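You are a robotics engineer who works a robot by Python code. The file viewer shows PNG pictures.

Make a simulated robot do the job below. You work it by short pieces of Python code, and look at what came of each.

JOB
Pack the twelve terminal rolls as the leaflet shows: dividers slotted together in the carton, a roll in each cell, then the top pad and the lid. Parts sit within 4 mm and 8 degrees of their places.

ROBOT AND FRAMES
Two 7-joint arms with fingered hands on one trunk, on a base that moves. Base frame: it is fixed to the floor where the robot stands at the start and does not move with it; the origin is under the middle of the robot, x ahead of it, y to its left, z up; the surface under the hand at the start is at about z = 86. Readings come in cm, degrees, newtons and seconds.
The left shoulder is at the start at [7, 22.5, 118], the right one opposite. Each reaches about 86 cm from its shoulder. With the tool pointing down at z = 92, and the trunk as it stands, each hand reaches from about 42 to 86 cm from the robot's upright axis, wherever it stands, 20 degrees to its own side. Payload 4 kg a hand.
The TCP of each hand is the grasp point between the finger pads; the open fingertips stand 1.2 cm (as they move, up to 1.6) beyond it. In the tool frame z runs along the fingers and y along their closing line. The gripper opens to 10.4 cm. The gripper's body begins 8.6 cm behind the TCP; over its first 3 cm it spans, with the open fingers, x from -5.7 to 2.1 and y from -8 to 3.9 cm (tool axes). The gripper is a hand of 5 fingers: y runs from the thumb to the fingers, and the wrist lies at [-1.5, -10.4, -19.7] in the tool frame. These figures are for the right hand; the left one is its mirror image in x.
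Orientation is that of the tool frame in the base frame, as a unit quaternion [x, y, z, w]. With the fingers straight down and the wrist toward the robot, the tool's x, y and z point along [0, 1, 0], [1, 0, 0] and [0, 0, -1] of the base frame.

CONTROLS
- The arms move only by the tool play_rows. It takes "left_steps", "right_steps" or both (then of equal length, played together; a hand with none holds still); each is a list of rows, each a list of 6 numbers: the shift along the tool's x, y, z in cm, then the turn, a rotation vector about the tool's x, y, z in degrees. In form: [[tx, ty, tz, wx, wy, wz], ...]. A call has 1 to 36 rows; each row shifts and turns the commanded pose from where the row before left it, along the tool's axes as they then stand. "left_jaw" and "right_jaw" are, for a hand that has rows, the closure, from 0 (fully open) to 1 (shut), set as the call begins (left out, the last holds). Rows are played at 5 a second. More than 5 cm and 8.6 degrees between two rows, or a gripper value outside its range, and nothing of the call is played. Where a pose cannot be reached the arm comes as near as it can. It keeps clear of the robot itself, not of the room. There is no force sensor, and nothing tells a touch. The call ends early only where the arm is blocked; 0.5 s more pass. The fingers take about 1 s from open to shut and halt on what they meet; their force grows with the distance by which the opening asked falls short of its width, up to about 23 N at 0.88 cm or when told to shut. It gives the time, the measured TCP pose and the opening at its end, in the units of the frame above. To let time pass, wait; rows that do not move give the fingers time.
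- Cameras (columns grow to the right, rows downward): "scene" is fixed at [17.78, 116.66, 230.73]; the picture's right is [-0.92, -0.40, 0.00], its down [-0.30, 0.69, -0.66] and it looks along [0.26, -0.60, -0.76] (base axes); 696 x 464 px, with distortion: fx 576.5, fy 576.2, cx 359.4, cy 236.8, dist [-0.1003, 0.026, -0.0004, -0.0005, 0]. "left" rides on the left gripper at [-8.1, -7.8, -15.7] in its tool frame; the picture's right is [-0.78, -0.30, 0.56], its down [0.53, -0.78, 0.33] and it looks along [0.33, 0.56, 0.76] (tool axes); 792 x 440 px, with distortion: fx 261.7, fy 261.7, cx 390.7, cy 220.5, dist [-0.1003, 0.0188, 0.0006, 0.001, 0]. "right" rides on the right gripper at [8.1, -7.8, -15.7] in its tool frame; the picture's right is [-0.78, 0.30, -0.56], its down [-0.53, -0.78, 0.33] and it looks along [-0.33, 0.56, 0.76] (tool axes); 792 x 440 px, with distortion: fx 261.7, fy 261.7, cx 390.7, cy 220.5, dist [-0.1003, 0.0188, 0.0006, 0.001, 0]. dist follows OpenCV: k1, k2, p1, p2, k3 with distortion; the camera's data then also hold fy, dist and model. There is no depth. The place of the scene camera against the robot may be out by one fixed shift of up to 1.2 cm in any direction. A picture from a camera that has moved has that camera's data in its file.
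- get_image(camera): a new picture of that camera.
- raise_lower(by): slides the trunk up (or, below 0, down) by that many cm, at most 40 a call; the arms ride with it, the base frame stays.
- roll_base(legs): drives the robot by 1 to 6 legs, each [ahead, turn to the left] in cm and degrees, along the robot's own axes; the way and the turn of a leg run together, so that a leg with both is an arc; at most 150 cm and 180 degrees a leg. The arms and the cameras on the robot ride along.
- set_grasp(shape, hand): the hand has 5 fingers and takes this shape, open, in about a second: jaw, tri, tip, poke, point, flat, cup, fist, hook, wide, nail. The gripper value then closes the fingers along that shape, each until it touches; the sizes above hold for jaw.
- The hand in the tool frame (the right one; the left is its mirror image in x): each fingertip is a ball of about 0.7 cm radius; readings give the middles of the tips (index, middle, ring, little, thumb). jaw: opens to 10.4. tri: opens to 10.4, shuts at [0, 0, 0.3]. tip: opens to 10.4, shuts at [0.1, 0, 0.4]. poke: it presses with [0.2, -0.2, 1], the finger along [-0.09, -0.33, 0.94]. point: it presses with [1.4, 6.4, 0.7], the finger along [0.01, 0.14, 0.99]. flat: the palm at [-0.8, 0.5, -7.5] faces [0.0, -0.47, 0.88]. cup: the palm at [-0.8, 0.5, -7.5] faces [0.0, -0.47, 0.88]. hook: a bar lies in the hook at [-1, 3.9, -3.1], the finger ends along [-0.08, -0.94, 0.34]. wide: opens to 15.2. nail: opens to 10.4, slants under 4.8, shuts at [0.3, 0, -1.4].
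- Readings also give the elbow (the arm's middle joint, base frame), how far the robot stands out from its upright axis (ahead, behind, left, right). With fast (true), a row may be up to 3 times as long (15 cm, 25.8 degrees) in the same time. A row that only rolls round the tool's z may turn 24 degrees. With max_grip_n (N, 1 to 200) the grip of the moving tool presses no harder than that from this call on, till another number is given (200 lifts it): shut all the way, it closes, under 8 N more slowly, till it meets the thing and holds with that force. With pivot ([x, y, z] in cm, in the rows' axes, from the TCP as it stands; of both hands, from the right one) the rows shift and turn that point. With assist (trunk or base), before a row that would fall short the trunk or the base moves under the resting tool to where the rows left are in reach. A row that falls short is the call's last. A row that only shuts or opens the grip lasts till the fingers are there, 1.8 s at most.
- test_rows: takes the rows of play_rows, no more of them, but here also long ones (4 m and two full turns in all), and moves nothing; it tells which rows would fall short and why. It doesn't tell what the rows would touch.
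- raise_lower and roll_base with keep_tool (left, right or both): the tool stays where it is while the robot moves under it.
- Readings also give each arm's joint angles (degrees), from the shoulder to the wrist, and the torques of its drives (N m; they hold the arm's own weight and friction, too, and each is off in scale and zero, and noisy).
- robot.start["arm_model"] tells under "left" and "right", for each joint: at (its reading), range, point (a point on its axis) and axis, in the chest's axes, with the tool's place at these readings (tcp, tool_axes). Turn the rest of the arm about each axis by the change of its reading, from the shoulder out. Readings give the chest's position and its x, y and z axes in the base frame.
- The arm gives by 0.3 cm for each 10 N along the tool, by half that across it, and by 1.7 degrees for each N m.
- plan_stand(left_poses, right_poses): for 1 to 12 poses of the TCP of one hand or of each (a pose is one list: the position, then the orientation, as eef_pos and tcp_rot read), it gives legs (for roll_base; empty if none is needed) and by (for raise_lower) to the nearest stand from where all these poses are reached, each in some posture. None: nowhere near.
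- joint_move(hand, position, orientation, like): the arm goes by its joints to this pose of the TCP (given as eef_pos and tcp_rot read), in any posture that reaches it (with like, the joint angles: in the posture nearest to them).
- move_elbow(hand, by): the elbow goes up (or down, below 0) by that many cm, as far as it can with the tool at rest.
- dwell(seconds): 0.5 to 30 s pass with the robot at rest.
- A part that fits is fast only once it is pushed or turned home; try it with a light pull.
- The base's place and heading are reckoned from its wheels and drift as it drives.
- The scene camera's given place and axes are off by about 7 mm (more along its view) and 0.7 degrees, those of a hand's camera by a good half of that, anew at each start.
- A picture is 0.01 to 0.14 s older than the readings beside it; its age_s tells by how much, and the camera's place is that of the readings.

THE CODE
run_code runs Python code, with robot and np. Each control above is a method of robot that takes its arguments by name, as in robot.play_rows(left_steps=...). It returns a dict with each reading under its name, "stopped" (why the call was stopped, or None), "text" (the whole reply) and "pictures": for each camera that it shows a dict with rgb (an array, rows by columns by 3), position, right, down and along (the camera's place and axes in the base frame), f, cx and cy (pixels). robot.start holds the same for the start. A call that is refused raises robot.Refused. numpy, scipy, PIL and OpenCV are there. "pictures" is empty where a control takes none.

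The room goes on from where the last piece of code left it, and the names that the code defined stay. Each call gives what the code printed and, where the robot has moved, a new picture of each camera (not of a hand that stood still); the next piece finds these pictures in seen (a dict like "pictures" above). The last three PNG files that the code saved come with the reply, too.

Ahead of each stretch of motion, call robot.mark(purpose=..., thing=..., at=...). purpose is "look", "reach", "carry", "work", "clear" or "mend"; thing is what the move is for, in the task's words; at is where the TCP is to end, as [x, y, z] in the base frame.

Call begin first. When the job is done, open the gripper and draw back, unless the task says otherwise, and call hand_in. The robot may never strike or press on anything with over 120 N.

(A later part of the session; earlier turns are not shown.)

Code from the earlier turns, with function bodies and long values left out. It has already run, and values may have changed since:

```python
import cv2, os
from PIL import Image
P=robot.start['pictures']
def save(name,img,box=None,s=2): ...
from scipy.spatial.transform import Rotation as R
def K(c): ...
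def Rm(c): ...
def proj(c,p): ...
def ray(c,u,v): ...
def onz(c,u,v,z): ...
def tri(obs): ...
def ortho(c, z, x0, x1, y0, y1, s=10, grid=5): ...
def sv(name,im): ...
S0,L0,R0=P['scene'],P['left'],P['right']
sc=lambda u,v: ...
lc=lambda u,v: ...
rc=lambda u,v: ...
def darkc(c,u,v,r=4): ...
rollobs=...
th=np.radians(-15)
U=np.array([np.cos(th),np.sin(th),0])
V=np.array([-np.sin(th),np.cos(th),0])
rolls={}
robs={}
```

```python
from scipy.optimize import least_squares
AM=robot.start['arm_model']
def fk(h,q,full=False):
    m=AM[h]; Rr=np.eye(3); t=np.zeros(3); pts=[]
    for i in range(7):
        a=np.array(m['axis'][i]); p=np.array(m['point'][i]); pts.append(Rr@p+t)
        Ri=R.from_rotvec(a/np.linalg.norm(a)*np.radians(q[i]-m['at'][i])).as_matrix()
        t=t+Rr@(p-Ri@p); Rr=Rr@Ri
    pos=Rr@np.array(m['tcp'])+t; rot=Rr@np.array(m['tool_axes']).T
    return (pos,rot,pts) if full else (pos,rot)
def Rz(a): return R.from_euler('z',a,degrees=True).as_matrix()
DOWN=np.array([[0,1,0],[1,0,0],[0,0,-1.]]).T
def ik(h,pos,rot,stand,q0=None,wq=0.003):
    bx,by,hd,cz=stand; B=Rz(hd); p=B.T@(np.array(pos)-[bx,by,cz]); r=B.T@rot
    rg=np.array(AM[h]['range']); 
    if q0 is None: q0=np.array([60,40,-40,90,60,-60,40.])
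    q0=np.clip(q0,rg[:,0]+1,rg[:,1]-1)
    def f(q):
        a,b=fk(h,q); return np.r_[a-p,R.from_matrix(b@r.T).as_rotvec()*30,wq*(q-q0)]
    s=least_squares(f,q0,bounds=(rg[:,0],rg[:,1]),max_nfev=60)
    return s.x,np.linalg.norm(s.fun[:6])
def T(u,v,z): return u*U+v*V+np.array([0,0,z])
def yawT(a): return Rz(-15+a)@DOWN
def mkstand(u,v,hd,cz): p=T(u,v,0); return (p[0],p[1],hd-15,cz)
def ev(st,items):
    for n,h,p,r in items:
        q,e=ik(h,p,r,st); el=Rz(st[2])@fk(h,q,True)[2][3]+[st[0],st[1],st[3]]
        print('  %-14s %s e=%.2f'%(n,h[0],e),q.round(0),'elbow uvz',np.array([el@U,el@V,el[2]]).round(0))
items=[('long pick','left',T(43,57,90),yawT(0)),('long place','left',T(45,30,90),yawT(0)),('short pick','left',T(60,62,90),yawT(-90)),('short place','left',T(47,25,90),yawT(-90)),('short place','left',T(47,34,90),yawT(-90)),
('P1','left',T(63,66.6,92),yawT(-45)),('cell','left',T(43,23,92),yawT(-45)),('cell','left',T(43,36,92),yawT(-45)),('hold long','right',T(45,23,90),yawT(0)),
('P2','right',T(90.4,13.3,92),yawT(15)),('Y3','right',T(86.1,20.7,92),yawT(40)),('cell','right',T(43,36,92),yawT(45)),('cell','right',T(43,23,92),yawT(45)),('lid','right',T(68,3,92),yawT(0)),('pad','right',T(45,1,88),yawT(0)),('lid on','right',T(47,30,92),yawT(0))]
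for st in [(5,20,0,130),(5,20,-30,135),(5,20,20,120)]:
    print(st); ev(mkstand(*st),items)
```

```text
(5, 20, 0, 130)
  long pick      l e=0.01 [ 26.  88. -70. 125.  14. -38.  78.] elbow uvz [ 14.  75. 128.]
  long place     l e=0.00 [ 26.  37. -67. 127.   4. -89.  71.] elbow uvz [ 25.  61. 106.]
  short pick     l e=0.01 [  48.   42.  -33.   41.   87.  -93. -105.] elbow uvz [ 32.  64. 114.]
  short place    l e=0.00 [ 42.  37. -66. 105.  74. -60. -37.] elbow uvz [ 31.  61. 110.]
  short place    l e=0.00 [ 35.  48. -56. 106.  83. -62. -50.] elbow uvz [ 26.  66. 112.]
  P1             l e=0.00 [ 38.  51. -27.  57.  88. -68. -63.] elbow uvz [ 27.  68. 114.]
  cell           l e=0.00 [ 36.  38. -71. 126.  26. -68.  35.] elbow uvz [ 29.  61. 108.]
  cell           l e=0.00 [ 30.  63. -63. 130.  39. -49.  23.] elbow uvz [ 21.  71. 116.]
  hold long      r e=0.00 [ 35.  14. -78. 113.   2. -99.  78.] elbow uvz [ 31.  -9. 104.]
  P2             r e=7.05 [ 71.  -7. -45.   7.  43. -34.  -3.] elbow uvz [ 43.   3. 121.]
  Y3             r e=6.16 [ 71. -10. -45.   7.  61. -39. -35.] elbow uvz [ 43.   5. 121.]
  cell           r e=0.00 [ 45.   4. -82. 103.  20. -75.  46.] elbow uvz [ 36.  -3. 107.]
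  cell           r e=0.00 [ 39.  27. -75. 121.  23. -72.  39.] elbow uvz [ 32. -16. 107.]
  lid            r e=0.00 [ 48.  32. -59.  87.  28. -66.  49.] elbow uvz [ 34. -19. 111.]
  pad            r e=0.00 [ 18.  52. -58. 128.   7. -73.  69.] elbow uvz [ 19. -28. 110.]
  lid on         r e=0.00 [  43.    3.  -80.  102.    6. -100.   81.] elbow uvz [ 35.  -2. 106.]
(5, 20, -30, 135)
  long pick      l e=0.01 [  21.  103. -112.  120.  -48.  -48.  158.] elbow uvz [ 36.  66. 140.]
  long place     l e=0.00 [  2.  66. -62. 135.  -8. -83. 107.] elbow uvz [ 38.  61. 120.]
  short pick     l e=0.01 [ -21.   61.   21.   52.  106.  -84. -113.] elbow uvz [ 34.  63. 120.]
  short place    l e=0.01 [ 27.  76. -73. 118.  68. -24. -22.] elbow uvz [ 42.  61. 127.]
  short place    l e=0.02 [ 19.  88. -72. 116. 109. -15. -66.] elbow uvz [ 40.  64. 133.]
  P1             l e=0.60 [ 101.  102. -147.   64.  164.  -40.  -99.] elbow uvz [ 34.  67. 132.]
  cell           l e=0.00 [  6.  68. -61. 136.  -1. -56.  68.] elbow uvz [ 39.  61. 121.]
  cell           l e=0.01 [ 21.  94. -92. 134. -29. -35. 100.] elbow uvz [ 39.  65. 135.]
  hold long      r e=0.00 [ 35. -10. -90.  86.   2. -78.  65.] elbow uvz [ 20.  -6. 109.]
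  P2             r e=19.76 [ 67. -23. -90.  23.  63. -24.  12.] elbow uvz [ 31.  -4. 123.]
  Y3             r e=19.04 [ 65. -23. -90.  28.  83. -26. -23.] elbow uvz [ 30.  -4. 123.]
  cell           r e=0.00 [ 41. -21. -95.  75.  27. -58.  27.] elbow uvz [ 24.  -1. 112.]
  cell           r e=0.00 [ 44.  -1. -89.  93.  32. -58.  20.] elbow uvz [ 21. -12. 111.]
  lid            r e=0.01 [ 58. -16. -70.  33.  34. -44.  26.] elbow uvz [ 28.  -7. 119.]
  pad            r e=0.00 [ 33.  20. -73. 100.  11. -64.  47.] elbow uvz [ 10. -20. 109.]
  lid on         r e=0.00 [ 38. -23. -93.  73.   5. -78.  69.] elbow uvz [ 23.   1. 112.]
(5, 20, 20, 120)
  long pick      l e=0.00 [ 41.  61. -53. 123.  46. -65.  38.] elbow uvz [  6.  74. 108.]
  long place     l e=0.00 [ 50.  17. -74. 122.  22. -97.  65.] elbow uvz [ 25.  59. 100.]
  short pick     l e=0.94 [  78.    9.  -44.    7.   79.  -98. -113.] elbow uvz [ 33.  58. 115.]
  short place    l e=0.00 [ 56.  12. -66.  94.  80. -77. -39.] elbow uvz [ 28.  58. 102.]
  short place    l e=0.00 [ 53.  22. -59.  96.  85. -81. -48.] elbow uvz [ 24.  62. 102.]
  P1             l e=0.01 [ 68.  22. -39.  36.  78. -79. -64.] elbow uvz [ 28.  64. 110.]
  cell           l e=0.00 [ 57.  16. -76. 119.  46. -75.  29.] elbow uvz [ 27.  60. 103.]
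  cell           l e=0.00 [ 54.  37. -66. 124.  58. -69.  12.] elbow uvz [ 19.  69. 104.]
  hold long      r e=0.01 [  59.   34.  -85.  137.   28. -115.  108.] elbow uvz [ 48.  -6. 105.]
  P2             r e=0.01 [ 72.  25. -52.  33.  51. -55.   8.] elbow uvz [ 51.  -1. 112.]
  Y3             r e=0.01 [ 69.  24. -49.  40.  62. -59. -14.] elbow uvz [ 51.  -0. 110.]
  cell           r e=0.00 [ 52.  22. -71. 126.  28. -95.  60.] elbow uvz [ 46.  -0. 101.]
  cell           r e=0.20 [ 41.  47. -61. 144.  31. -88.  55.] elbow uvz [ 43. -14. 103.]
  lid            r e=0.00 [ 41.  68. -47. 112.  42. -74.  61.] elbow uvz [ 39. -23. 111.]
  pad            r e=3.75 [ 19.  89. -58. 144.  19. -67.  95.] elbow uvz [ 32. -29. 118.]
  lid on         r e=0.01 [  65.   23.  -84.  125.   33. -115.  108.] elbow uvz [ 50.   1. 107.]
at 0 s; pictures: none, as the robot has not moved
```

```python
q0L=R.from_quat(robot.start['left_tcp_rot']).as_matrix(); q0R=R.from_quat(robot.start['right_tcp_rot']).as_matrix()
CAMN={'left':(q0L.T@(L0['position']-robot.start['left_eef_pos']),Rm(L0)@q0L),'right':(q0R.T@(R0['position']-robot.start['right_eef_pos']),Rm(R0)@q0R)}
print(CAMN)
def camat(h,pos,rot):
    c=dict(L0 if h=='left' else R0); o,M=CAMN[h]; c['position']=pos+rot@o; A=M@rot.T; c['right'],c['down'],c['along']=A; return c
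mask=np.zeros((440,792),np.uint8)
cv2.fillPoly(mask,[np.array([(0,300),(100,275),(200,240),(270,182),(320,168),(390,200),(385,222),(335,250),(385,305),(420,325),(437,368),(400,368),(290,340),(245,390),(225,440),(0,440)])],1)
free=1-mask; free[:4]=0; free[-4:]=0; free[:,:4]=0; free[:,-4:]=0
sdf=cv2.distanceTransform(free,cv2.DIST_L2,3)-cv2.distanceTransform(1-free,cv2.DIST_L2,3)
def panel(a,b): return T(74.2+14.4*b,25.2+42.3*a,113.4-25.8*b)
PP=np.array([panel(a,b) for a in np.linspace(.04,.96,7) for b in np.linspace(.04,.96,5)])
PD=np.array([panel(a,b) for a in np.linspace(0,1,22) for b in np.linspace(0,1,16)])
nrm=0.873*U+np.array([0,0,.487]); dn=(panel(0,1)-panel(0,0))/29.55
HP=np.array([[-.6,5.9,.3],[4.3,5.7,-1.9],[0,-6,.2],[0,4,-6],[5,3,-6],[0,-6,-8],[-8.1,-7.8,-15.7],[1.5,-10.4,-19.7],[0,0,-10]])
from scipy.ndimage import map_coordinates
def score(q,st,verbose=False):
    B=Rz(st[2]); o=np.array([st[0],st[1],st[3]]); p,r,pts=fk('left',q,True); p=B@p+o; r=B@r
    c=camat('left',p,r); uv=proj(c,PP)
    cl=np.clip(uv,0,[791,439]); s=map_coordinates(sdf,[cl[:,1],cl[:,0]],order=1)-np.minimum(np.linalg.norm(uv-cl,axis=1),600)
    vis=1/(1+np.exp(-np.clip(s,-600,600)/12))
    d=c['position']-PP; D=np.linalg.norm(d,axis=1); cs=d@nrm/D
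    res=261/D*np.clip(cs,0.01,1)
    hp=np.r_[HP@r.T+p,[B@((pts[3]+pts[5])/2)+o]]
    clr=np.min(np.linalg.norm(hp[:,None]-PD[None],axis=2)); 
    val=np.mean(vis*np.minimum(res,7))+np.mean(np.minimum(s,0))/200-max(0,8-clr)*.5-max(0,102-hp[:,2].min())*.5
    if verbose: print('vis',vis.mean().round(2),'res',res.min().round(1),res.mean().round(1),'clr',clr.round(1),'cam',np.array([c['position']@U,c['position']@V,c['position'][2]]),'tcp',np.array([p@U,p@V,p[2]]),'z',Rz(15)@r[:,2],'y',Rz(15)@r[:,1]); return p,r
    return val
from scipy.optimize import minimize
rg=np.array(AM['left']['range']); rng=np.random.default_rng(0); best={}
for hd in (0,-15,-30):
    out=[]
    for k in range(8):
        x0=np.r_[np.array([85,10-hd*-1,-50,20,40,-60,20])+rng.normal(size=7)*[8,8,30,5,50,25,60],132]
        bd=[(a+4,b-4) for a,b in rg]+[(118,143)]; bd[3]=(14,140)
        x0=np.clip(x0,[b[0] for b in bd],[b[1] for b in bd])
        s=minimize(lambda x:-score(x[:7],mkstand(5,20,hd,x[7])),x0,bounds=bd,method='L-BFGS-B',options={'maxiter':60,'eps':1e-2})
        out.append((s.fun,s.x))
    out.sort(key=lambda a:a[0]); best[hd]=out
    for f,x in out[:3]:
        print(hd,round(f,2),x.round(0)); score(x[:7],mkstand(5,20,hd,x[7]),True)
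```

```text
{'left': (array([ -8.31,  -7.9 , -15.78]), array([[-0.78, -0.29,  0.56],
       [ 0.53, -0.78,  0.33],
       [ 0.33,  0.55,  0.76]])), 'right': (array([  8.17,  -7.66, -15.75]), array([[-0.78,  0.3 , -0.56],
       [-0.54, -0.78,  0.33],
       [-0.33,  0.56,  0.76]]))}
0 -3.11 [ 97.  13. -87.  20.  72. -91.  44. 133.]
vis 0.89 res 1.6 3.5 clr 8.0 cam [ 81.66  40.39 136.61] tcp [ 76.51  49.51 120.15] z [-0.34 -0.14 -0.93] y [ 0.69  0.63 -0.35]
0 -3.09 [ 94.  18. -66.  14.  57. -90.  42. 136.]
vis 0.93 res 1.6 3.4 clr 8.0 cam [ 82.    49.51 138.98] tcp [ 76.57  55.69 121.29] z [-0.26 -0.3  -0.92] y [ 0.62  0.68 -0.4 ]
0 -2.89 [ 88.  20. -70.  14.  64. -74.  28. 141.]
vis 0.9 res 1.6 3.3 clr 8.0 cam [ 80.84  49.32 137.56] tcp [ 79.    57.03 119.74] z [-0.23 -0.21 -0.95] y [ 0.8   0.51 -0.31]
-15 -3.44 [ 90.  26. -99.  14.  87. -70.  25. 140.]
vis 0.83 res 1.8 4.2 clr 8.0 cam [ 86.06  36.36 133.98] tcp [ 85.67  46.08 117.07] z [-0.28 -0.05 -0.96] y [ 0.89  0.36 -0.28]
-15 -3.4 [ 88.  26. -49.  14.  39. -78.  13. 136.]
vis 0.86 res 1.8 4.2 clr 8.0 cam [ 84.86  38.08 133.71] tcp [ 85.75  48.78 117.42] z [-0.28  0.04 -0.96] y [ 0.93  0.27 -0.26]
-15 -2.98 [ 85.  26.   8.  14.  -2. -77. -28. 137.]
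vis 0.92 res 1.4 3.3 clr 8.0 cam [ 79.24  43.36 134.2 ] tcp [ 85.08  52.55 118.02] z [-0.23  0.18 -0.95] y [ 0.94 -0.21 -0.27]
-30 -4.48 [  80.   34.  -23.   14.   -1. -111.   72.  142.]
vis 0.92 res 2.6 5.3 clr 8.0 cam [ 93.71  38.24 131.62] tcp [ 80.21  44.72 119.13] z [-0.41 -0.15 -0.9 ] y [ 0.06  0.98 -0.19]
-30 -4.44 [  86.   39.  -22.   14.    1. -111.   39.  136.]
vis 0.91 res 2.4 5.2 clr 8.0 cam [ 91.34  39.25 131.58] tcp [ 79.36  48.01 118.92] z [-0.59 -0.15 -0.79] y [ 0.4   0.8  -0.45]
-30 3.03 [ 84. -18. -29.  16. 111. -42.  71. 132.]
vis 0.0 res 0.2 0.4 clr 39.5 cam [ 69.22 -19.9  139.31] tcp [ 58.25 -36.01 138.58] z [-0.4  -0.73  0.55] y [ 0.32 -0.68 -0.66]
at 0 s; pictures: none, as the robot has not moved
```

```python
sdfR=sdf[:,::-1].copy()
def score(q,st,verbose=False,h='right'):
    B=Rz(st[2]); o=np.array([st[0],st[1],st[3]]); p,r,pts=fk(h,q,True); p=B@p+o; r=B@r
    c=camat(h,p,r); uv=proj(c,PP)
    cl=np.clip(uv,0,[791,439]); s=map_coordinates(sdfR,[cl[:,1],cl[:,0]],order=1)-np.minimum(np.linalg.norm(uv-cl,axis=1),600)
    vis=1/(1+np.exp(-np.clip(s-5,-600,600)/8))
    d=c['position']-PP; D=np.linalg.norm(d,axis=1); cs=d@nrm/D
    res=261/D*np.clip(cs,0.01,1)
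    hp=np.r_[(HP*[-1,1,1])@r.T+p,[B@((pts[3]*a+pts[5]*(1-a)))+o for a in (.2,.4,.6,.8)]]
    clr=np.min(np.linalg.norm(hp[:,None]-PD[None],axis=2)-np.r_[np.zeros(7),3,3,3,3,3,3][:,None])
    val=np.mean(vis*np.minimum(res,9))+np.mean(np.minimum(s,0))/100-max(0,7-clr)*.5-max(0,102-hp[:,2].min())*.5
    if verbose: print('vis',vis.mean().round(2),'res',res.min().round(1),res.mean().round(1),'clr',clr.round(1),'cam',np.array([c['position']@U,c['position']@V,c['position'][2]]),'tcp',np.array([p@U,p@V,p[2]]),'z',Rz(15)@r[:,2],'y',Rz(15)@r[:,1]); return p,r
    return val
rg=np.array(AM['right']['range']); out=[]
for k in range(30):
    x0=np.r_[np.array([80,85,-50,25,40,-70,20])+rng.normal(size=7)*[20,8,50,5,60,25,70],132]
    bd=[(a+4,b-4) for a,b in rg]+[(118,143)]; bd[3]=(16,140)
    x0=np.clip(x0,[b[0] for b in bd],[b[1] for b in bd])
    s=minimize(lambda x:-score(x[:7],mkstand(5,22,77,x[7])),x0,bounds=bd,method='L-BFGS-B',options={'maxiter':80,'eps':1e-2})
    out.append((s.fun,s.x))
out.sort(key=lambda a:a[0])
for f,x in out[:8]:
    print(round(f,2),x.round(0)); score(x[:7],mkstand(5,22,77,x[7]),True)
s2=lambda u,v:(S0,280+u/4-.375,200+v/4-.375)
for z in (0,8,15,25):
    print(z,[ (round(p@U,1),round(p@V,1)) for p in [onz(*s2(690,612),z),onz(*s2(330,1050),z)]],'base',[np.linalg.norm(onz(*s2(*a),z)[:2]).round(1) for a in ((672,790),(700,920),(770,1000))])
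```

```text
-5.06 [  52.   65.   37.   16.   -1. -111.   52.  143.]
vis 0.89 res 2.9 5.9 clr 7.0 cam [ 96.    38.31 127.54] tcp [ 82.41  34.47 114.34] z [-0.68  0.41 -0.61] y [ 0.32 -0.59 -0.74]
-4.91 [  71.   66.   73.   16.  -44. -104.   17.  134.]
vis 0.85 res 2.7 5.9 clr 7.0 cam [ 94.42  37.   126.91] tcp [ 85.28  33.67 110.22] z [-0.71  0.33 -0.62] y [ 0.62 -0.13 -0.77]
-4.84 [  50.   79.  -10.   16.   63. -104.   23.  134.]
vis 0.87 res 2.5 5.6 clr 7.0 cam [ 93.5   35.88 128.11] tcp [ 84.59  32.28 111.34] z [-0.74  0.29 -0.61] y [ 0.62 -0.04 -0.78]
-4.66 [  22.   77.   10.   37.   89. -111.  133.  142.]
vis 0.91 res 2.5 5.2 clr 7.0 cam [ 96.32  32.61 130.4 ] tcp [ 82.85  42.74 120.96] z [-0.18  0.85 -0.5 ] y [-0.45 -0.52 -0.72]
-4.65 [  73.   75.   10.   16.   22. -107.   -9.  128.]
vis 0.93 res 2.1 5.1 clr 7.4 cam [ 89.03  36.11 130.07] tcp [ 86.1   31.77 111.47] z [-0.66  0.02 -0.75] y [ 0.7   0.37 -0.61]
-4.54 [  82.   74.   12.   16.   15. -107.    3.  124.]
vis 0.85 res 2.4 5.5 clr 7.0 cam [ 90.95  37.51 128.67] tcp [ 86.72  34.67 110.03] z [-0.66  0.19 -0.72] y [ 0.75  0.25 -0.62]
-4.53 [ 74.  79. -61.  16.  92. -91.  -6. 132.]
vis 0.87 res 2.3 5.4 clr 7.0 cam [ 88.43  39.93 128.66] tcp [ 86.83  35.98 109.81] z [-0.62  0.01 -0.79] y [ 0.71  0.43 -0.56]
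-4.49 [  80.   82.  -63.   25.  116. -102.   93.  131.]
vis 0.85 res 3.0 5.6 clr 7.0 cam [ 98.46  38.03 129.42] tcp [ 84.45  47.   119.58] z [-0.42  0.89 -0.19] y [ 0.   -0.21 -0.98]
0 [(np.float64(35.8), np.float64(-11.0)), (np.float64(36.6), np.float64(53.5))] base [np.float64(26.8), np.float64(24.2), np.float64(22.3)]
8 [(np.float64(34.1), np.float64(-6.6)), (np.float64(34.9), np.float64(55.7))] base [np.float64(27.0), np.float64(26.4), np.float64(25.4)]
15 [(np.float64(32.6), np.float64(-2.7)), (np.float64(33.4), np.float64(57.7))] base [np.float64(27.7), np.float64(28.6), np.float64(28.2)]
25 [(np.float64(30.5), np.float64(2.9)), (np.float64(31.2), np.float64(60.4))] base [np.float64(29.4), np.float64(32.0), np.float64(32.3)]
at 0 s; pictures: none, as the robot has not moved
```

```python
from scipy.spatial.transform import Slerp
ST={'r':robot.start}; CMD={}; PICS=[]
def meas(h,r=None):
    r=r or ST['r']; return np.array(r[h+'_eef_pos'],float),R.from_quat(r[h+'_tcp_rot']).as_matrix()
def uvz(p): p=np.asarray(p); return np.array([p@U,p@V,p[2]])
def sync():
    for h in ('left','right'): CMD[h]=meas(h)
def show(r=None,hs=('left','right')):
    r=r or ST['r']
    print('t',r['t'],'stopped',r['stopped'],'base',r['robot x, y, heading'],'chest',r['chest position'])
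    for h in hs:
        p,m=meas(h,r); print(' ',h,'uvz',uvz(p),'err',Rz(15)@(p-CMD[h][0]),Rz(15)@R.from_matrix(m@CMD[h][1].T).as_rotvec(degrees=True),'w',r[h+'_gripper_width'],'q',np.round(r[h+'_joint angles']),'elb',uvz(r[h+'_elbow']).round(0))
def snap(cam):
    r=robot.get_image(camera=cam); c=r['pictures'][cam]; c['name']=cam; c['id']=len(PICS); c['cmd']=CMD.get(cam); c['reading']={k:v for k,v in r.items() if k!='pictures'}; PICS.append(c); return c
sync()
robot.mark(purpose='reach',thing='working place in front of the carton',at=[13.0,64.0,132.0])
r=robot.raise_lower(by=15); ST['r']=r
Lh=snap('left'); Rh=snap('right')
r=robot.roll_base(legs=[[0,62],[22,0]]); ST['r']=r; sync(); print(r['text']); show()
```

```text
t: 11.2
left_eef_pos: [12.91, 72.96, 132.5]
left_tcp_rot: [0.247, 0.969, -0.001, 0.0]
left_gripper_width: 10.37
left_shape: jaw
left_fingertips: [[-0.62, 5.71, 0.33], [1.09, 5.86, 0.42], [2.8, 6.03, 0.0], [4.31, 5.69, -1.9], [-0.01, -5.84, 0.19]]
left_joint angles: [78.5, 44.2, -35.8, 113.4, 63.7, -115.2, 47.0]
left_joint torques: [13.63, 0.63, 4.43, -0.37, -0.49, 0.32, -0.01]
left_elbow: [-14.85, 65.88, 129.61]
right_eef_pos: [48.98, 49.68, 131.61]
right_tcp_rot: [0.248, 0.969, 0.0, 0.0]
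right_gripper_width: 10.35
right_shape: jaw
right_fingertips: [[0.58, 5.79, 0.39], [-1.05, 5.88, 0.36], [-2.83, 5.94, 0.02], [-4.33, 5.65, -1.83], [0.02, -5.85, 0.18]]
right_joint angles: [87.0, 46.0, -48.4, 120.6, 71.1, -111.6, 61.0]
right_joint torques: [13.42, 0.11, 5.43, -0.86, -0.58, 0.38, 0.08]
right_elbow: [63.61, 22.81, 133.3]
trunk travel left (down, up): [-82.6, 11.4]
robot x, y, heading: [8.81, 17.32, 61.5]
stands out: [58.5, 27.0, 52.7, 52.9]
chest position: [9.2, 17.17, 133.09]
chest axes: [[0.479, 0.8778, -0.0001], [-0.8778, 0.479, 0.0], [0.0, 0.0001, 1.0]]
stopped in leg 2: the robot was blocked (the scanner: something stands in the base's way); the commanded pose is now the measured one
t 11.2 stopped stopped in leg 2: the robot was blocked (the scanner: something stands in the base's way); the commanded pose is now the measured one base [8.81, 17.32, 61.5] chest [9.2, 17.17, 133.09]
  left uvz [ -6.41  73.82 132.5 ] err [0. 0. 0.] [0. 0. 0.] w 10.37 q [  78.   44.  -36.  113.   64. -115.   47.] elb [-31.  60. 130.]
  right uvz [ 34.45  60.66 131.61] err [0. 0. 0.] [0. 0. 0.] w 10.35 q [  87.   46.  -48.  121.   71. -112.   61.] elb [ 56.  38. 133.]
at 11 s; pictures: scene, right, left
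```

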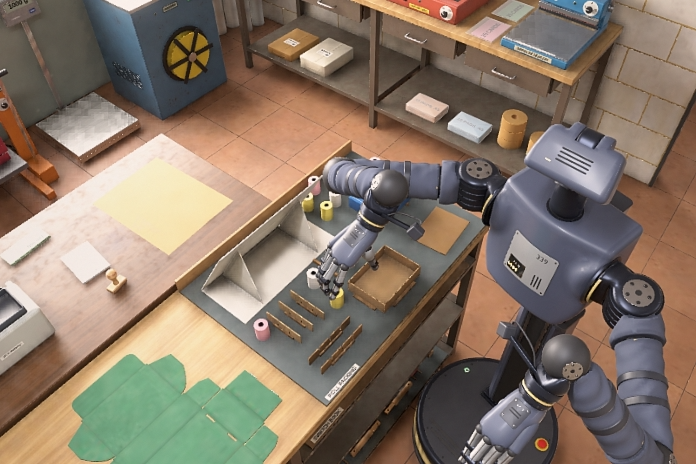

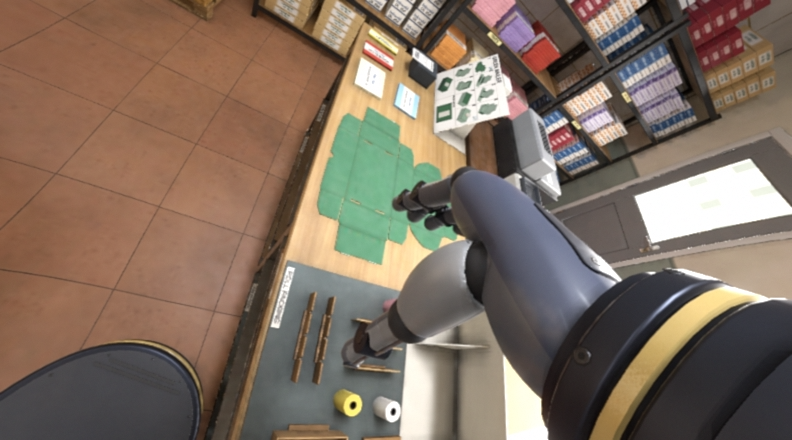

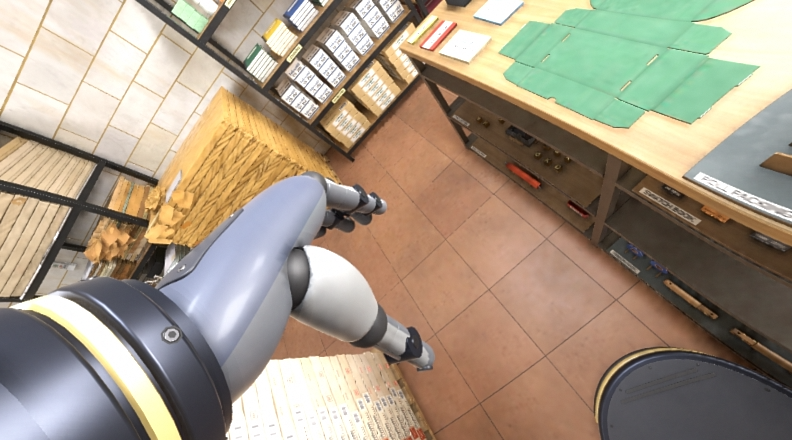

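```python
R1=snap('right'); S1=snap('scene')
def stand():
    r=ST['r']; c=r['chest position']; a=r['chest axes'][0]; return (c[0],c[1],np.degrees(np.arctan2(a[1],a[0])),c[2])
def path(start,wps,v=4.0,w=7.5,blend=3.0,ease=True,n=None,vend=None):
    # smooth list of poses through waypoints; v cm/row, w deg/row
    Pp=np.array([start[0]]+[np.array(a[0],float) for a in wps]); Rr=R.from_matrix([start[1]]+[a[1] for a in wps])
    vs=[(a[2] if len(a)>2 else v) for a in wps]
    seg=[max(np.linalg.norm(Pp[i+1]-Pp[i])/vs[i],np.degrees((Rr[i].inv()*Rr[i+1]).magnitude())/w,1e-3) for i in range(len(wps))]
    ts=np.r_[0,np.cumsum(seg)]; sl=Slerp(ts,Rr)
    def lin(t): return np.array([np.interp(t,ts,Pp[:,k]) for k in range(3)])
    def pos(t):
        for i in range(1,len(wps)):
            la=np.linalg.norm(Pp[i]-Pp[i-1]); lb=np.linalg.norm(Pp[i+1]-Pp[i])
            if la<1e-6 or lb<1e-6 or blend<=0: continue
            ta=seg[i-1]*min(.45,blend/la); tb=seg[i]*min(.45,blend/lb)
            if ts[i]-ta<t<ts[i]+tb:
                A=lin(ts[i]-ta); Bp=lin(ts[i]+tb); s=(t-ts[i]+ta)/(ta+tb)
                return (1-s)**2*A+2*s*(1-s)*Pp[i]+s*s*Bp
        return lin(t)
    Tt=ts[-1]; N=n or max(1,int(np.ceil(Tt+(1.0 if ease and Tt>1.5 else 0))))
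    wt=np.ones(N)
    if ease and N>=3: wt[0]=.5; wt[-1]=.5
    tt=np.minimum(np.cumsum(wt)/wt.sum()*Tt,Tt)
    return [(pos(t),sl(t).as_matrix()) for t in tt]
def torows(start,poses):
    rows=[]; p,m=start
    for a,b in poses:
        rows.append([float(x) for x in np.r_[m.T@(a-p),R.from_matrix(m.T@b).as_rotvec(degrees=True)]]); p,m=a,b
    return rows
def plan(h,wps,start=None,**k):
    start=start or CMD[h]
    for i in range(12):
        ps=path(start,wps,**k); rows=np.array(torows(start,ps))
        if np.linalg.norm(rows[:,:3],axis=1).max()<4.95 and np.linalg.norm(rows[:,3:],axis=1).max()<8.5: break
        k['n']=len(ps)+1
    return ps
def test(h,wps,**k):
    ps=plan(h,wps,**k); rows=torows(CMD[h],ps)
    if len(rows)>36:
        idx=np.unique(np.linspace(0,len(ps)-1,36).round().astype(int)); rows=torows(CMD[h],[ps[i] for i in idx])
    r=robot.test_rows(**{h+'_steps':rows}); print(len(ps),'rows:',r['text']); return r
def go(h,wps,jaw=None,quiet=False,extra={},**k):
    ps=plan(h,wps,**k)
    while ps:
        ch,ps=ps[:36],ps[36:]
        a={h+'_steps':torows(CMD[h],ch)}
        if jaw is not None: a[h+'_jaw']=float(jaw)
        r=robot.play_rows(**a,**extra); ST['r']=r; CMD[h]=ch[-1]
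        if r['stopped']:
            print('STOPPED',r['stopped']); show(r,(h,)); CMD[h]=meas(h); raise RuntimeError('stopped')
    if not quiet: show(r,(h,))
    return r
def frame(z,y):
    z=np.array(z,float); z/=np.linalg.norm(z); y=np.array(y,float); y-=z*(y@z); y/=np.linalg.norm(y)
    return Rz(-15)@np.array([np.cross(y,z),y,z]).T
def preview(h,p,r,name):
    c=camat(h,p,r); im=np.ascontiguousarray((R0 if h=='right' else L0)['rgb']).copy()
    for q in proj(c,PD): cv2.circle(im,(int(q[0]),int(q[1])),2,(255,0,0),-1)
    d=c['position']-PP; D=np.linalg.norm(d,axis=1); res=261/D*(d@nrm/D)
    hp=(HP*[-1 if h=='right' else 1,1,1])@r.T+p
    print('cam',uvz(c['position']),'res',res.min().round(1),res.mean().round(1),'clr',np.min(np.linalg.norm(hp[:,None]-PD[None],axis=2),axis=1)); sv(name,im)
st=stand(); print(st)
rg=np.array(AM['right']['range']); out=[]
for k in range(20):
    x0=np.array([80,80,0,25,10,-90,20])+rng.normal(size=7)*[15,8,40,5,40,15,50]
    bd=[(a+8,b-8) for a,b in rg]; bd[3]=(20,140)
    x0=np.clip(x0,[b[0] for b in bd],[b[1] for b in bd])
    s=minimize(lambda x:-score(x,st),x0,bounds=bd,method='L-BFGS-B',options={'maxiter':80,'eps':1e-2})
    out.append((s.fun,s.x))
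out.sort(key=lambda a:a[0])
for i,(f,x) in enumerate(out[:3]):
    print(round(f,2),x.round(0)); p,r=score(x,st,True); preview('right',p,r,'abc'[i]+'.png')
    test('right',[(T(70,38,130),yawT(10)),(p,r)])
```

```text
(9.2, 17.17, np.float64(61.37948026016023), 133.09)
-5.11 [  64.   63.   51.   20.  -18. -107.   38.]
vis 0.87 res 2.8 6.1 clr 7.0 cam [ 95.66  36.17 125.48] tcp [ 85.09  33.72 109.48] z [-0.63  0.44 -0.63] y [ 0.53 -0.35 -0.77]
cam [ 95.66  36.17 125.48] res 2.8 6.1 clr [ 8.22  7.59  7.   13.14 10.57 14.05 24.55 23.78 16.22]
21 rows: every row is in reach
right fingertips at the last pose, as now bent (base frame): [[93.6, 8.4, 104.7], [92.3, 7.3, 104.6], [91.2, 5.9, 104.8], [91.0, 3.9, 106.2], [88.3, 13.5, 113.8]]
-5.11 [  52.   73.   -1.   20.   48. -106.   52.]
vis 0.87 res 2.8 6.1 clr 7.0 cam [ 96.02  35.11 125.1 ] tcp [ 84.73  32.85 109.58] z [-0.63  0.46 -0.62] y [ 0.48 -0.4  -0.78]
cam [ 96.02  35.11 125.1 ] res 2.8 6.1 clr [ 7.61  7.    7.01 12.66  9.99 13.99 24.68 23.85 15.92]
21 rows: every row is in reach
right fingertips at the last pose, as now bent (base frame): [[92.8, 7.4, 104.8], [91.4, 6.4, 104.7], [90.2, 5.1, 105.0], [89.9, 3.2, 106.4], [88.1, 13.0, 114.0]]
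-5.1 [  51.   70.   26.   20.   23. -107.   44.]
vis 0.89 res 2.7 6.0 clr 7.0 cam [ 95.9   34.14 125.13] tcp [ 85.08  32.39 109.22] z [-0.63  0.47 -0.61] y [ 0.51 -0.34 -0.79]
cam [ 95.9   34.14 125.13] res 2.7 6.0 clr [ 7.93  7.29  7.   12.85 10.19 13.93 24.6  23.51 16.  ]
21 rows: every row is in reach
right fingertips at the last pose, as now bent (base frame): [[93.2, 7.2, 104.4], [91.9, 6.1, 104.2], [90.8, 4.8, 104.4], [90.5, 2.8, 105.7], [88.0, 12.1, 113.7]]
at 11 s; pictures: scene, a.png, b.png, c.png
```

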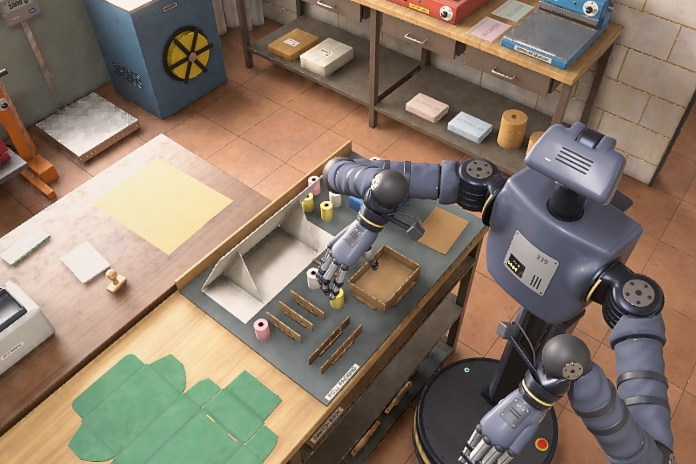

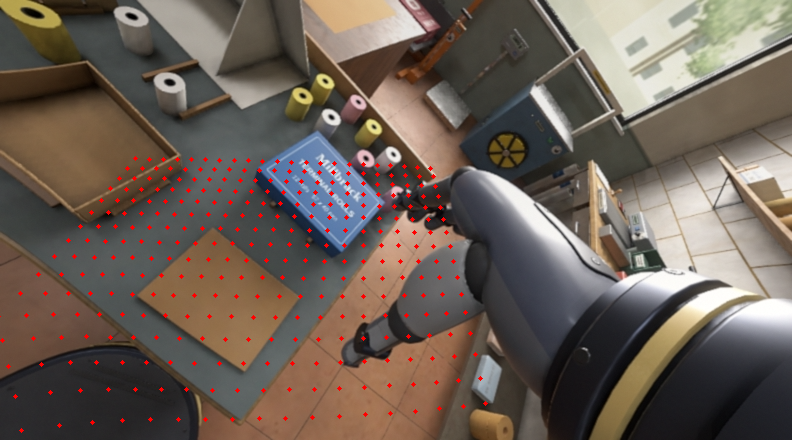

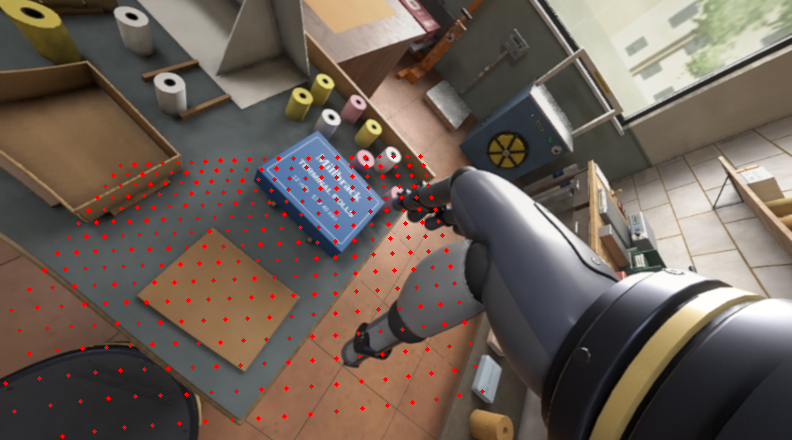

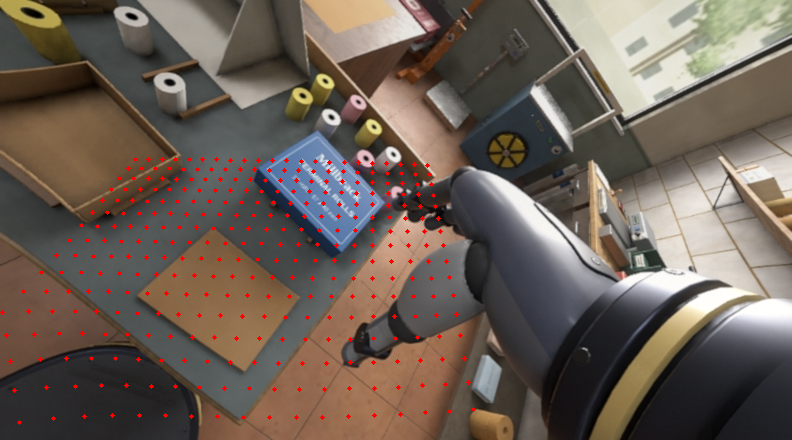

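```python
rl=frame([-0.63,0.42,-0.64],[0.53,-0.32,-0.77])
mid=Slerp([0,1],R.from_matrix([CMD['right'][1],rl]))(0.62).as_matrix()
wp=[(T(74,39,126),mid),(T(84.5,34,116),rl)]
ps=plan('right',wp,blend=8)
print([round(float(np.min(np.linalg.norm(((HP*[-1,1,1])@b.T+a)[:,None]-PD[None],axis=2))),1) for a,b in ps])
t=test('right',wp,blend=8)
if 'every row is in reach' in t['text']:
    robot.mark(purpose='look',thing='leaflet',at=T(84.5,34,116).tolist())
    go('right',wp,jaw=0.85,blend=8)
    R2=snap('right')
    def leaf(c,s=26):
        a,b=np.meshgrid(np.linspace(1.04,-.04,int(42.3*1.08*s)),np.linspace(-.05,1.05,int(29.55*1.1*s)))
        a=a[:,::-1]
        pts=(74.2+14.4*b.ravel())[:,None]*U+(25.2+42.3*a.ravel())[:,None]*V+np.outer(113.4-25.8*b.ravel(),[0,0,1])
        uv=proj(c,pts).astype(np.float32).reshape(a.shape+(2,))
        return cv2.remap(c['rgb'],uv[...,0],uv[...,1],cv2.INTER_LANCZOS4)
    sv('a.png',leaf(R2))
```

```text
[37.8, 34.2, 30.7, 27.3, 24.0, 20.9, 18.1, 15.6, 13.6, 11.9, 10.5, 9.7, 9.3, 9.3, 9.8, 10.2, 9.9, 9.7, 9.9]
19 rows: every row is in reach
right fingertips at the last pose, as now bent (base frame): [[93.3, 8.9, 111.3], [92.0, 7.8, 111.1], [91.0, 6.4, 111.3], [90.8, 4.4, 112.7], [87.7, 13.9, 120.3]]
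t 15.5 stopped None base [8.81, 17.32, 61.5] chest [9.29, 17.13, 133.3]
  right uvz [ 84.65  34.01 115.92] err [ 0.15  0.01 -0.08] [-0.04 -0.1   0.14] w 1.5 q [  75.   82.  -54.   28.   82. -105.   55.] elb [ 61.  19. 133.]
at 15 s; pictures: scene, right, a.png
```

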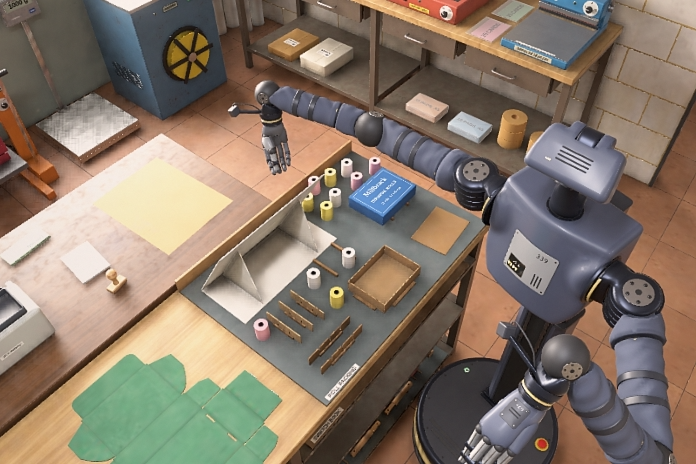

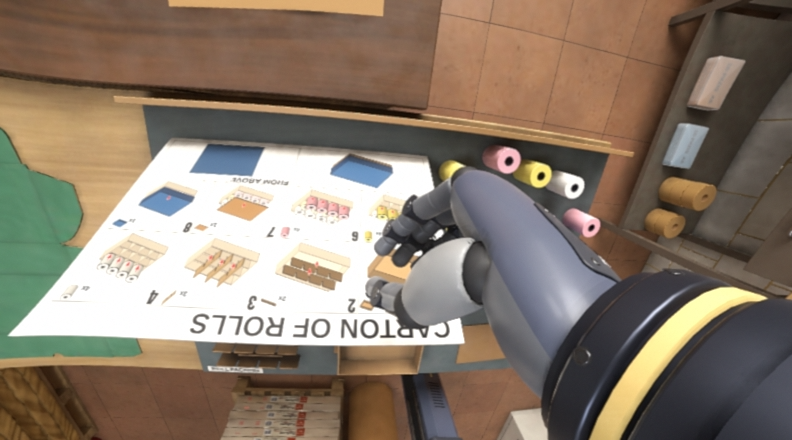

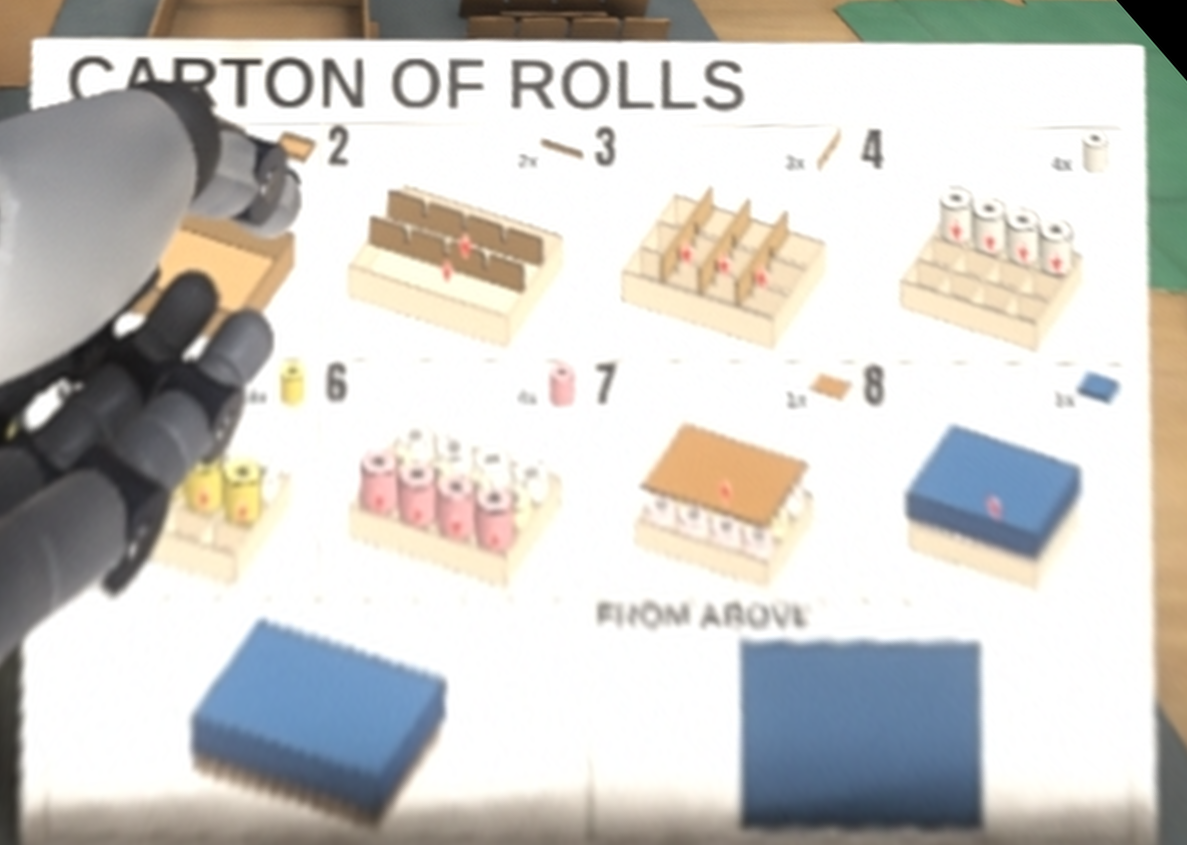

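```python
S2=snap('scene')
ims=[snap('right')['rgb'].astype(float) for i in range(4)]
print(np.abs(ims[0]-ims[1]).mean())
av=dict(R2); av['rgb']=np.mean(ims+[R2['rgb']],0).astype(np.uint8)
im=av['rgb'][::-1,::-1]
save('a.png',np.ascontiguousarray(im),(340,60,740,270),3.6)
save('b.png',S2['rgb'],(335,160,490,320),7)
save('c.png',R1['rgb'],(250,270,420,440),6)
```

```text
1.0428336394245485
at 15 s; pictures: a.png, b.png, c.png
```

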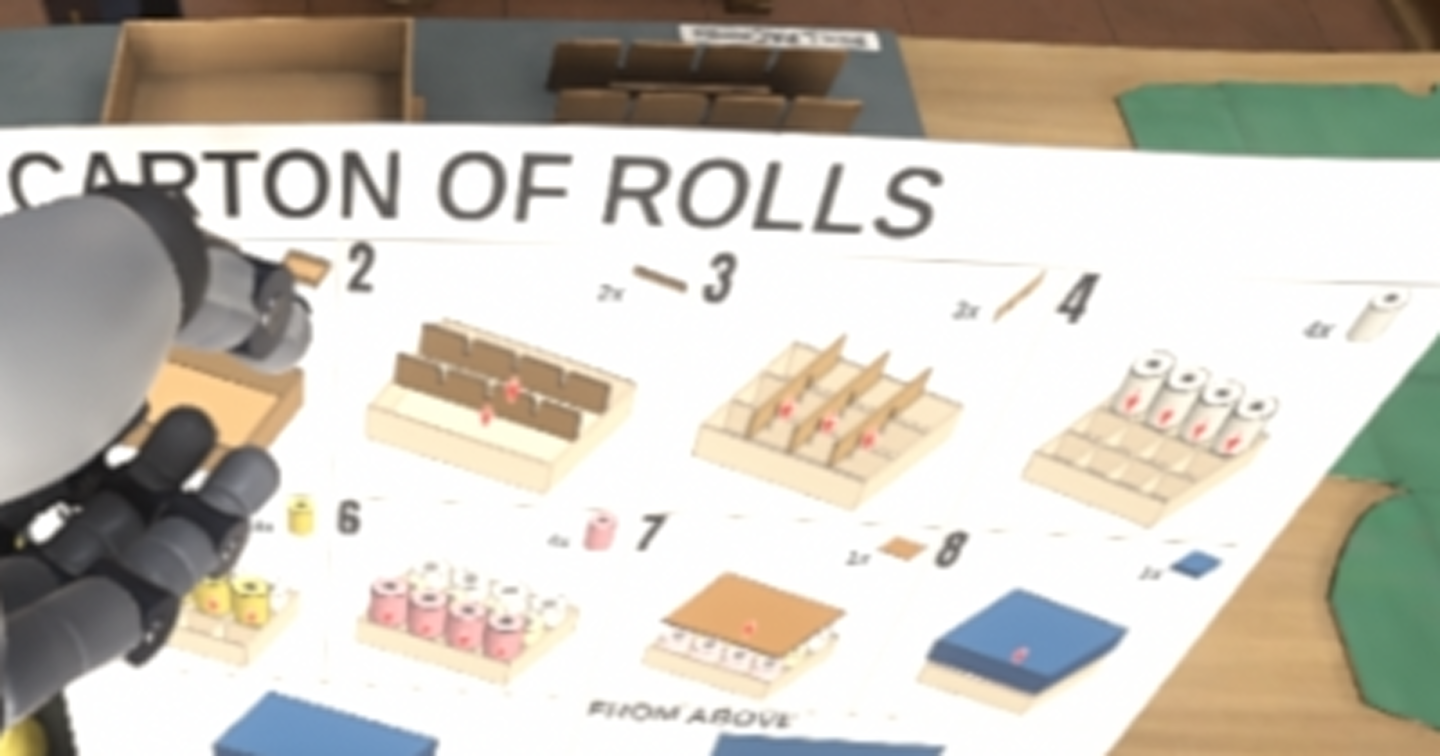

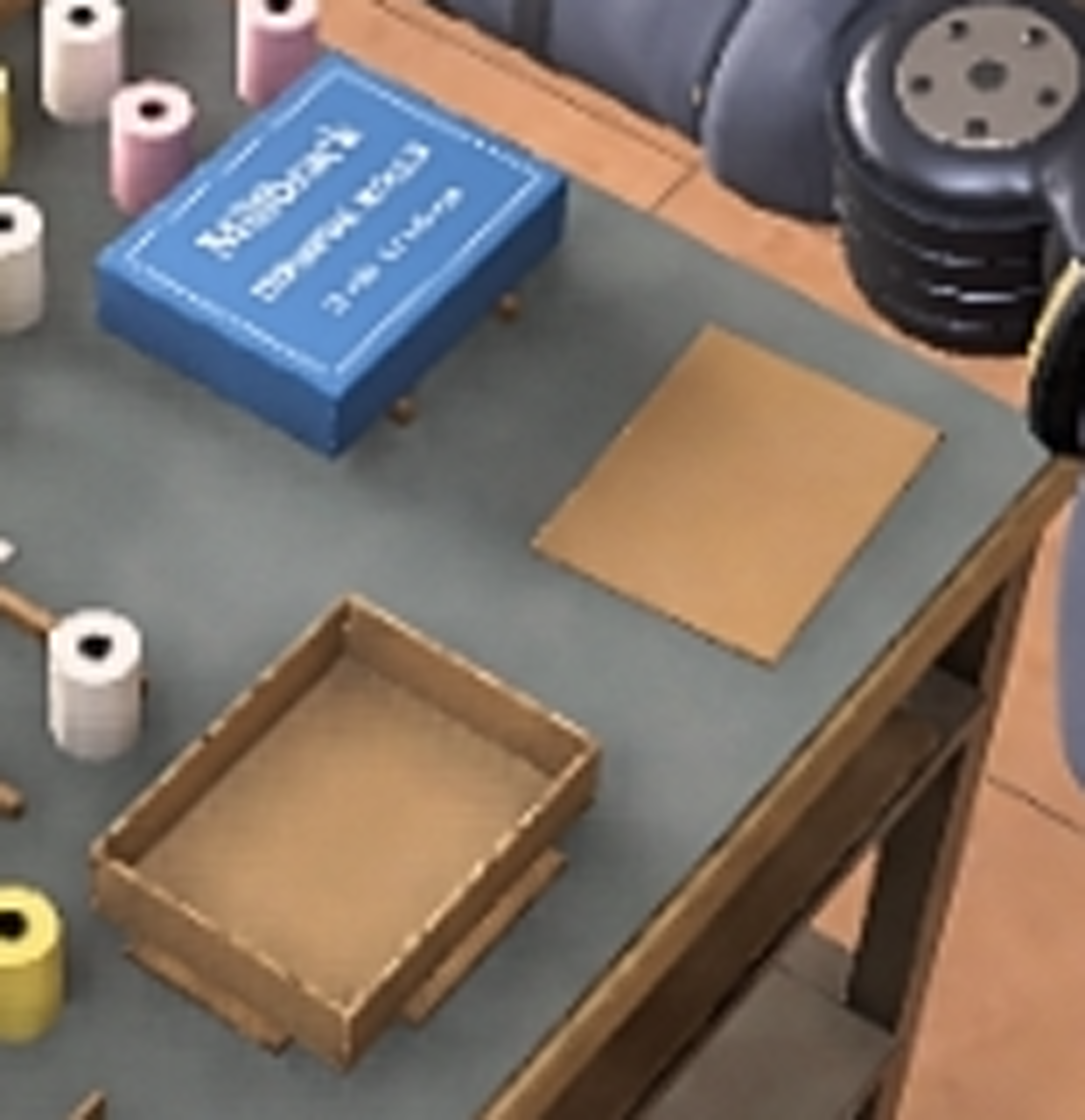

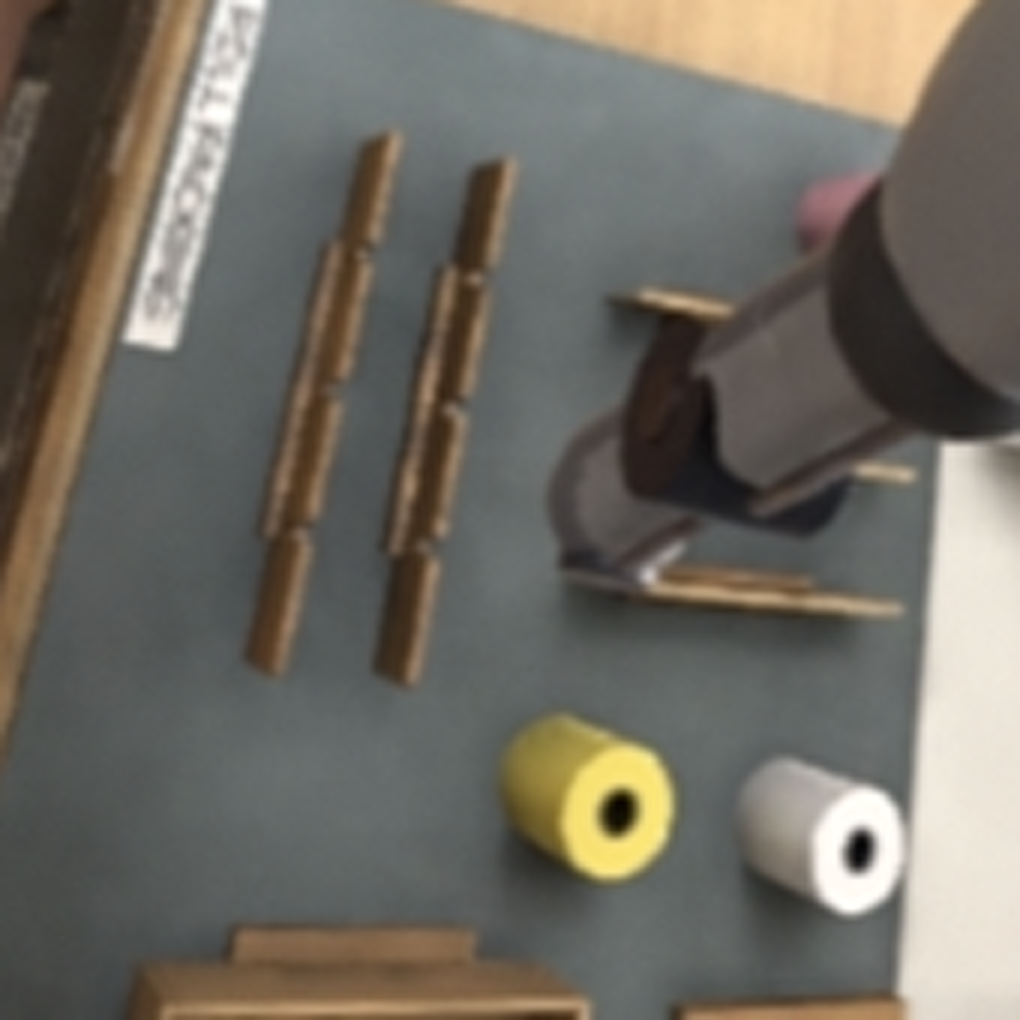

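```python
wp=[(T(80,28,123),Slerp([0,1],R.from_matrix([rl,yawT(25)]))(0.4).as_matrix()),(T(63,10,120),yawT(25))]
ps=plan('right',wp,blend=8)
print([round(float(np.min(np.linalg.norm(((HP*[-1,1,1])@b.T+a)[:,None]-PD[None],axis=2))),1) for a,b in ps])
t=test('right',wp,blend=8)
for hd in (76,60,45,30,15,0):
    ev(mkstand(4.4,19,hd,133),[('park','right',T(63,10,120),yawT(25))])
```

```text
[9.8, 10.1, 10.7, 11.1, 11.3, 10.1, 8.8, 8.3, 9.2, 11.0, 13.6, 15.0]
12 rows: every row is in reach
right fingertips at the last pose, as now bent (base frame): [[64.8, -5.8, 119.5], [65.1, -7.5, 119.5], [65.4, -9.0, 119.9], [66.0, -10.5, 121.1], [62.0, -6.9, 119.6]]
  park           r e=2.01 [ 136.  147.  -66.  126.   68. -115.    7.] elbow uvz [ 42.  -3. 114.]
  park           r e=0.00 [ 83. 143. -74. 133.  85. -62.  30.] elbow uvz [ 33. -19. 137.]
  park           r e=0.00 [ 69. 118. -61. 132.  80. -62.  42.] elbow uvz [ 38. -22. 139.]
  park           r e=0.00 [ 56.  85. -41. 125.  71. -77.  44.] elbow uvz [ 42. -23. 132.]
  park           r e=0.00 [ 66.  54. -46. 114.  61. -89.  38.] elbow uvz [ 42. -21. 126.]
  park           r e=0.00 [ 73.  32. -55. 101.  58. -87.  33.] elbow uvz [ 39. -19. 126.]
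at 15 s; pictures: scene
```

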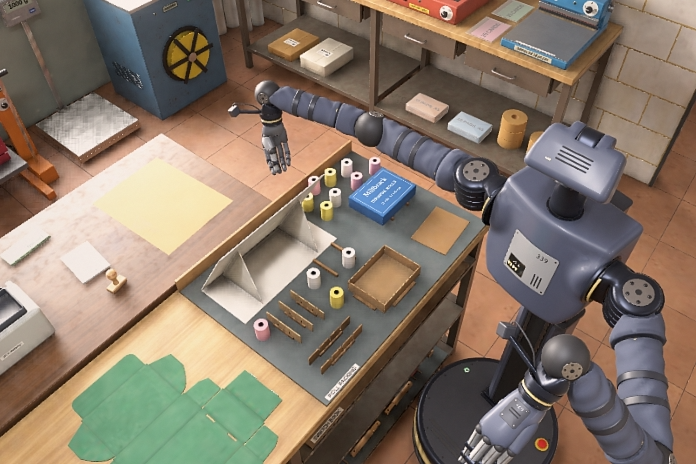

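```python
rp=yawT(70)
wp=[(T(79,36,124),Slerp([0,1],R.from_matrix([rl,rp]))(0.3).as_matrix()),(T(56,44,118),rp)]
ps=plan('right',wp,blend=8)
cl=[round(float(np.min(np.linalg.norm(((HP*[-1,1,1])@b.T+a)[:,None]-PD[None],axis=2))),1) for a,b in ps]; print(cl)
t=test('right',wp,blend=8)
if 'every row is in reach' in t['text'] and min(cl)>5.5:
    robot.mark(purpose='clear',thing='leaflet',at=T(56,44,118).tolist())
    go('right',wp,blend=8)
    R3=snap('right')
    robot.mark(purpose='reach',thing='working place in front of the carton',at=T(60,9,118).tolist())
    r=robot.roll_base(legs=[[0,-36]]); ST['r']=r; sync(); show()
    R4=snap('right')
    if not r['stopped']:
        r=robot.roll_base(legs=[[0,-15-r['robot x, y, heading'][2]]],keep_tool='right'); ST['r']=r; sync(); show()
    sv('a.png',R3['rgb']); sv('b.png',R4['rgb'])
```

```text
[9.9, 10.4, 11.3, 11.5, 10.8, 9.8, 8.5, 7.0, 6.2, 6.2, 7.0, 7.6, 8.9, 10.6, 12.7, 13.8]
16 rows: every row is in reach
right fingertips at the last pose, as now bent (base frame): [[65.8, 29.6, 117.5], [67.2, 28.6, 117.5], [68.5, 27.7, 117.9], [69.9, 27.1, 119.1], [64.6, 26.8, 117.6]]
t 19.2 stopped None base [8.81, 17.32, 61.5] chest [9.31, 17.21, 133.55]
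  right uvz [ 55.92  43.92 117.97] err [-0.08 -0.08 -0.03] [ 0.11 -0.   -0.17] w 1.5 q [ 76. 114. -70. 133.  79. -58.  33.] elb [ 56.   3. 137.]
t 21.5 stopped None base [8.96, 17.09, 25.8] chest [9.29, 17.23, 133.55]
  left uvz [ 27.7   70.05 132.39] err [0. 0. 0.] [0. 0. 0.] w 10.37 q [  78.   44.  -36.  114.   63. -115.   47.] elb [ -1.  73. 130.]
  right uvz [ 60.7    9.39 118.09] err [0. 0. 0.] [0. 0. 0.] w 1.5 q [ 76. 114. -70. 133.  79. -58.  33.] elb [ 36. -24. 137.]
t 28.0 stopped None base [9.15, 16.99, -15.0] chest [9.5, 17.13, 133.17]
  left uvz [ 55.32  42.47 132.39] err [0. 0. 0.] [0. 0. 0.] w 10.37 q [  78.   44.  -36.  114.   63. -116.   47.] elb [ 36.  63. 129.]
  right uvz [ 60.73   9.42 117.89] err [0. 0. 0.] [0. 0. 0.] w 1.5 q [ 81.  40. -70. 105.  69. -72.  29.] elb [ 38. -23. 129.]
at 28 s; pictures: scene, right, left, a.png, b.png
```

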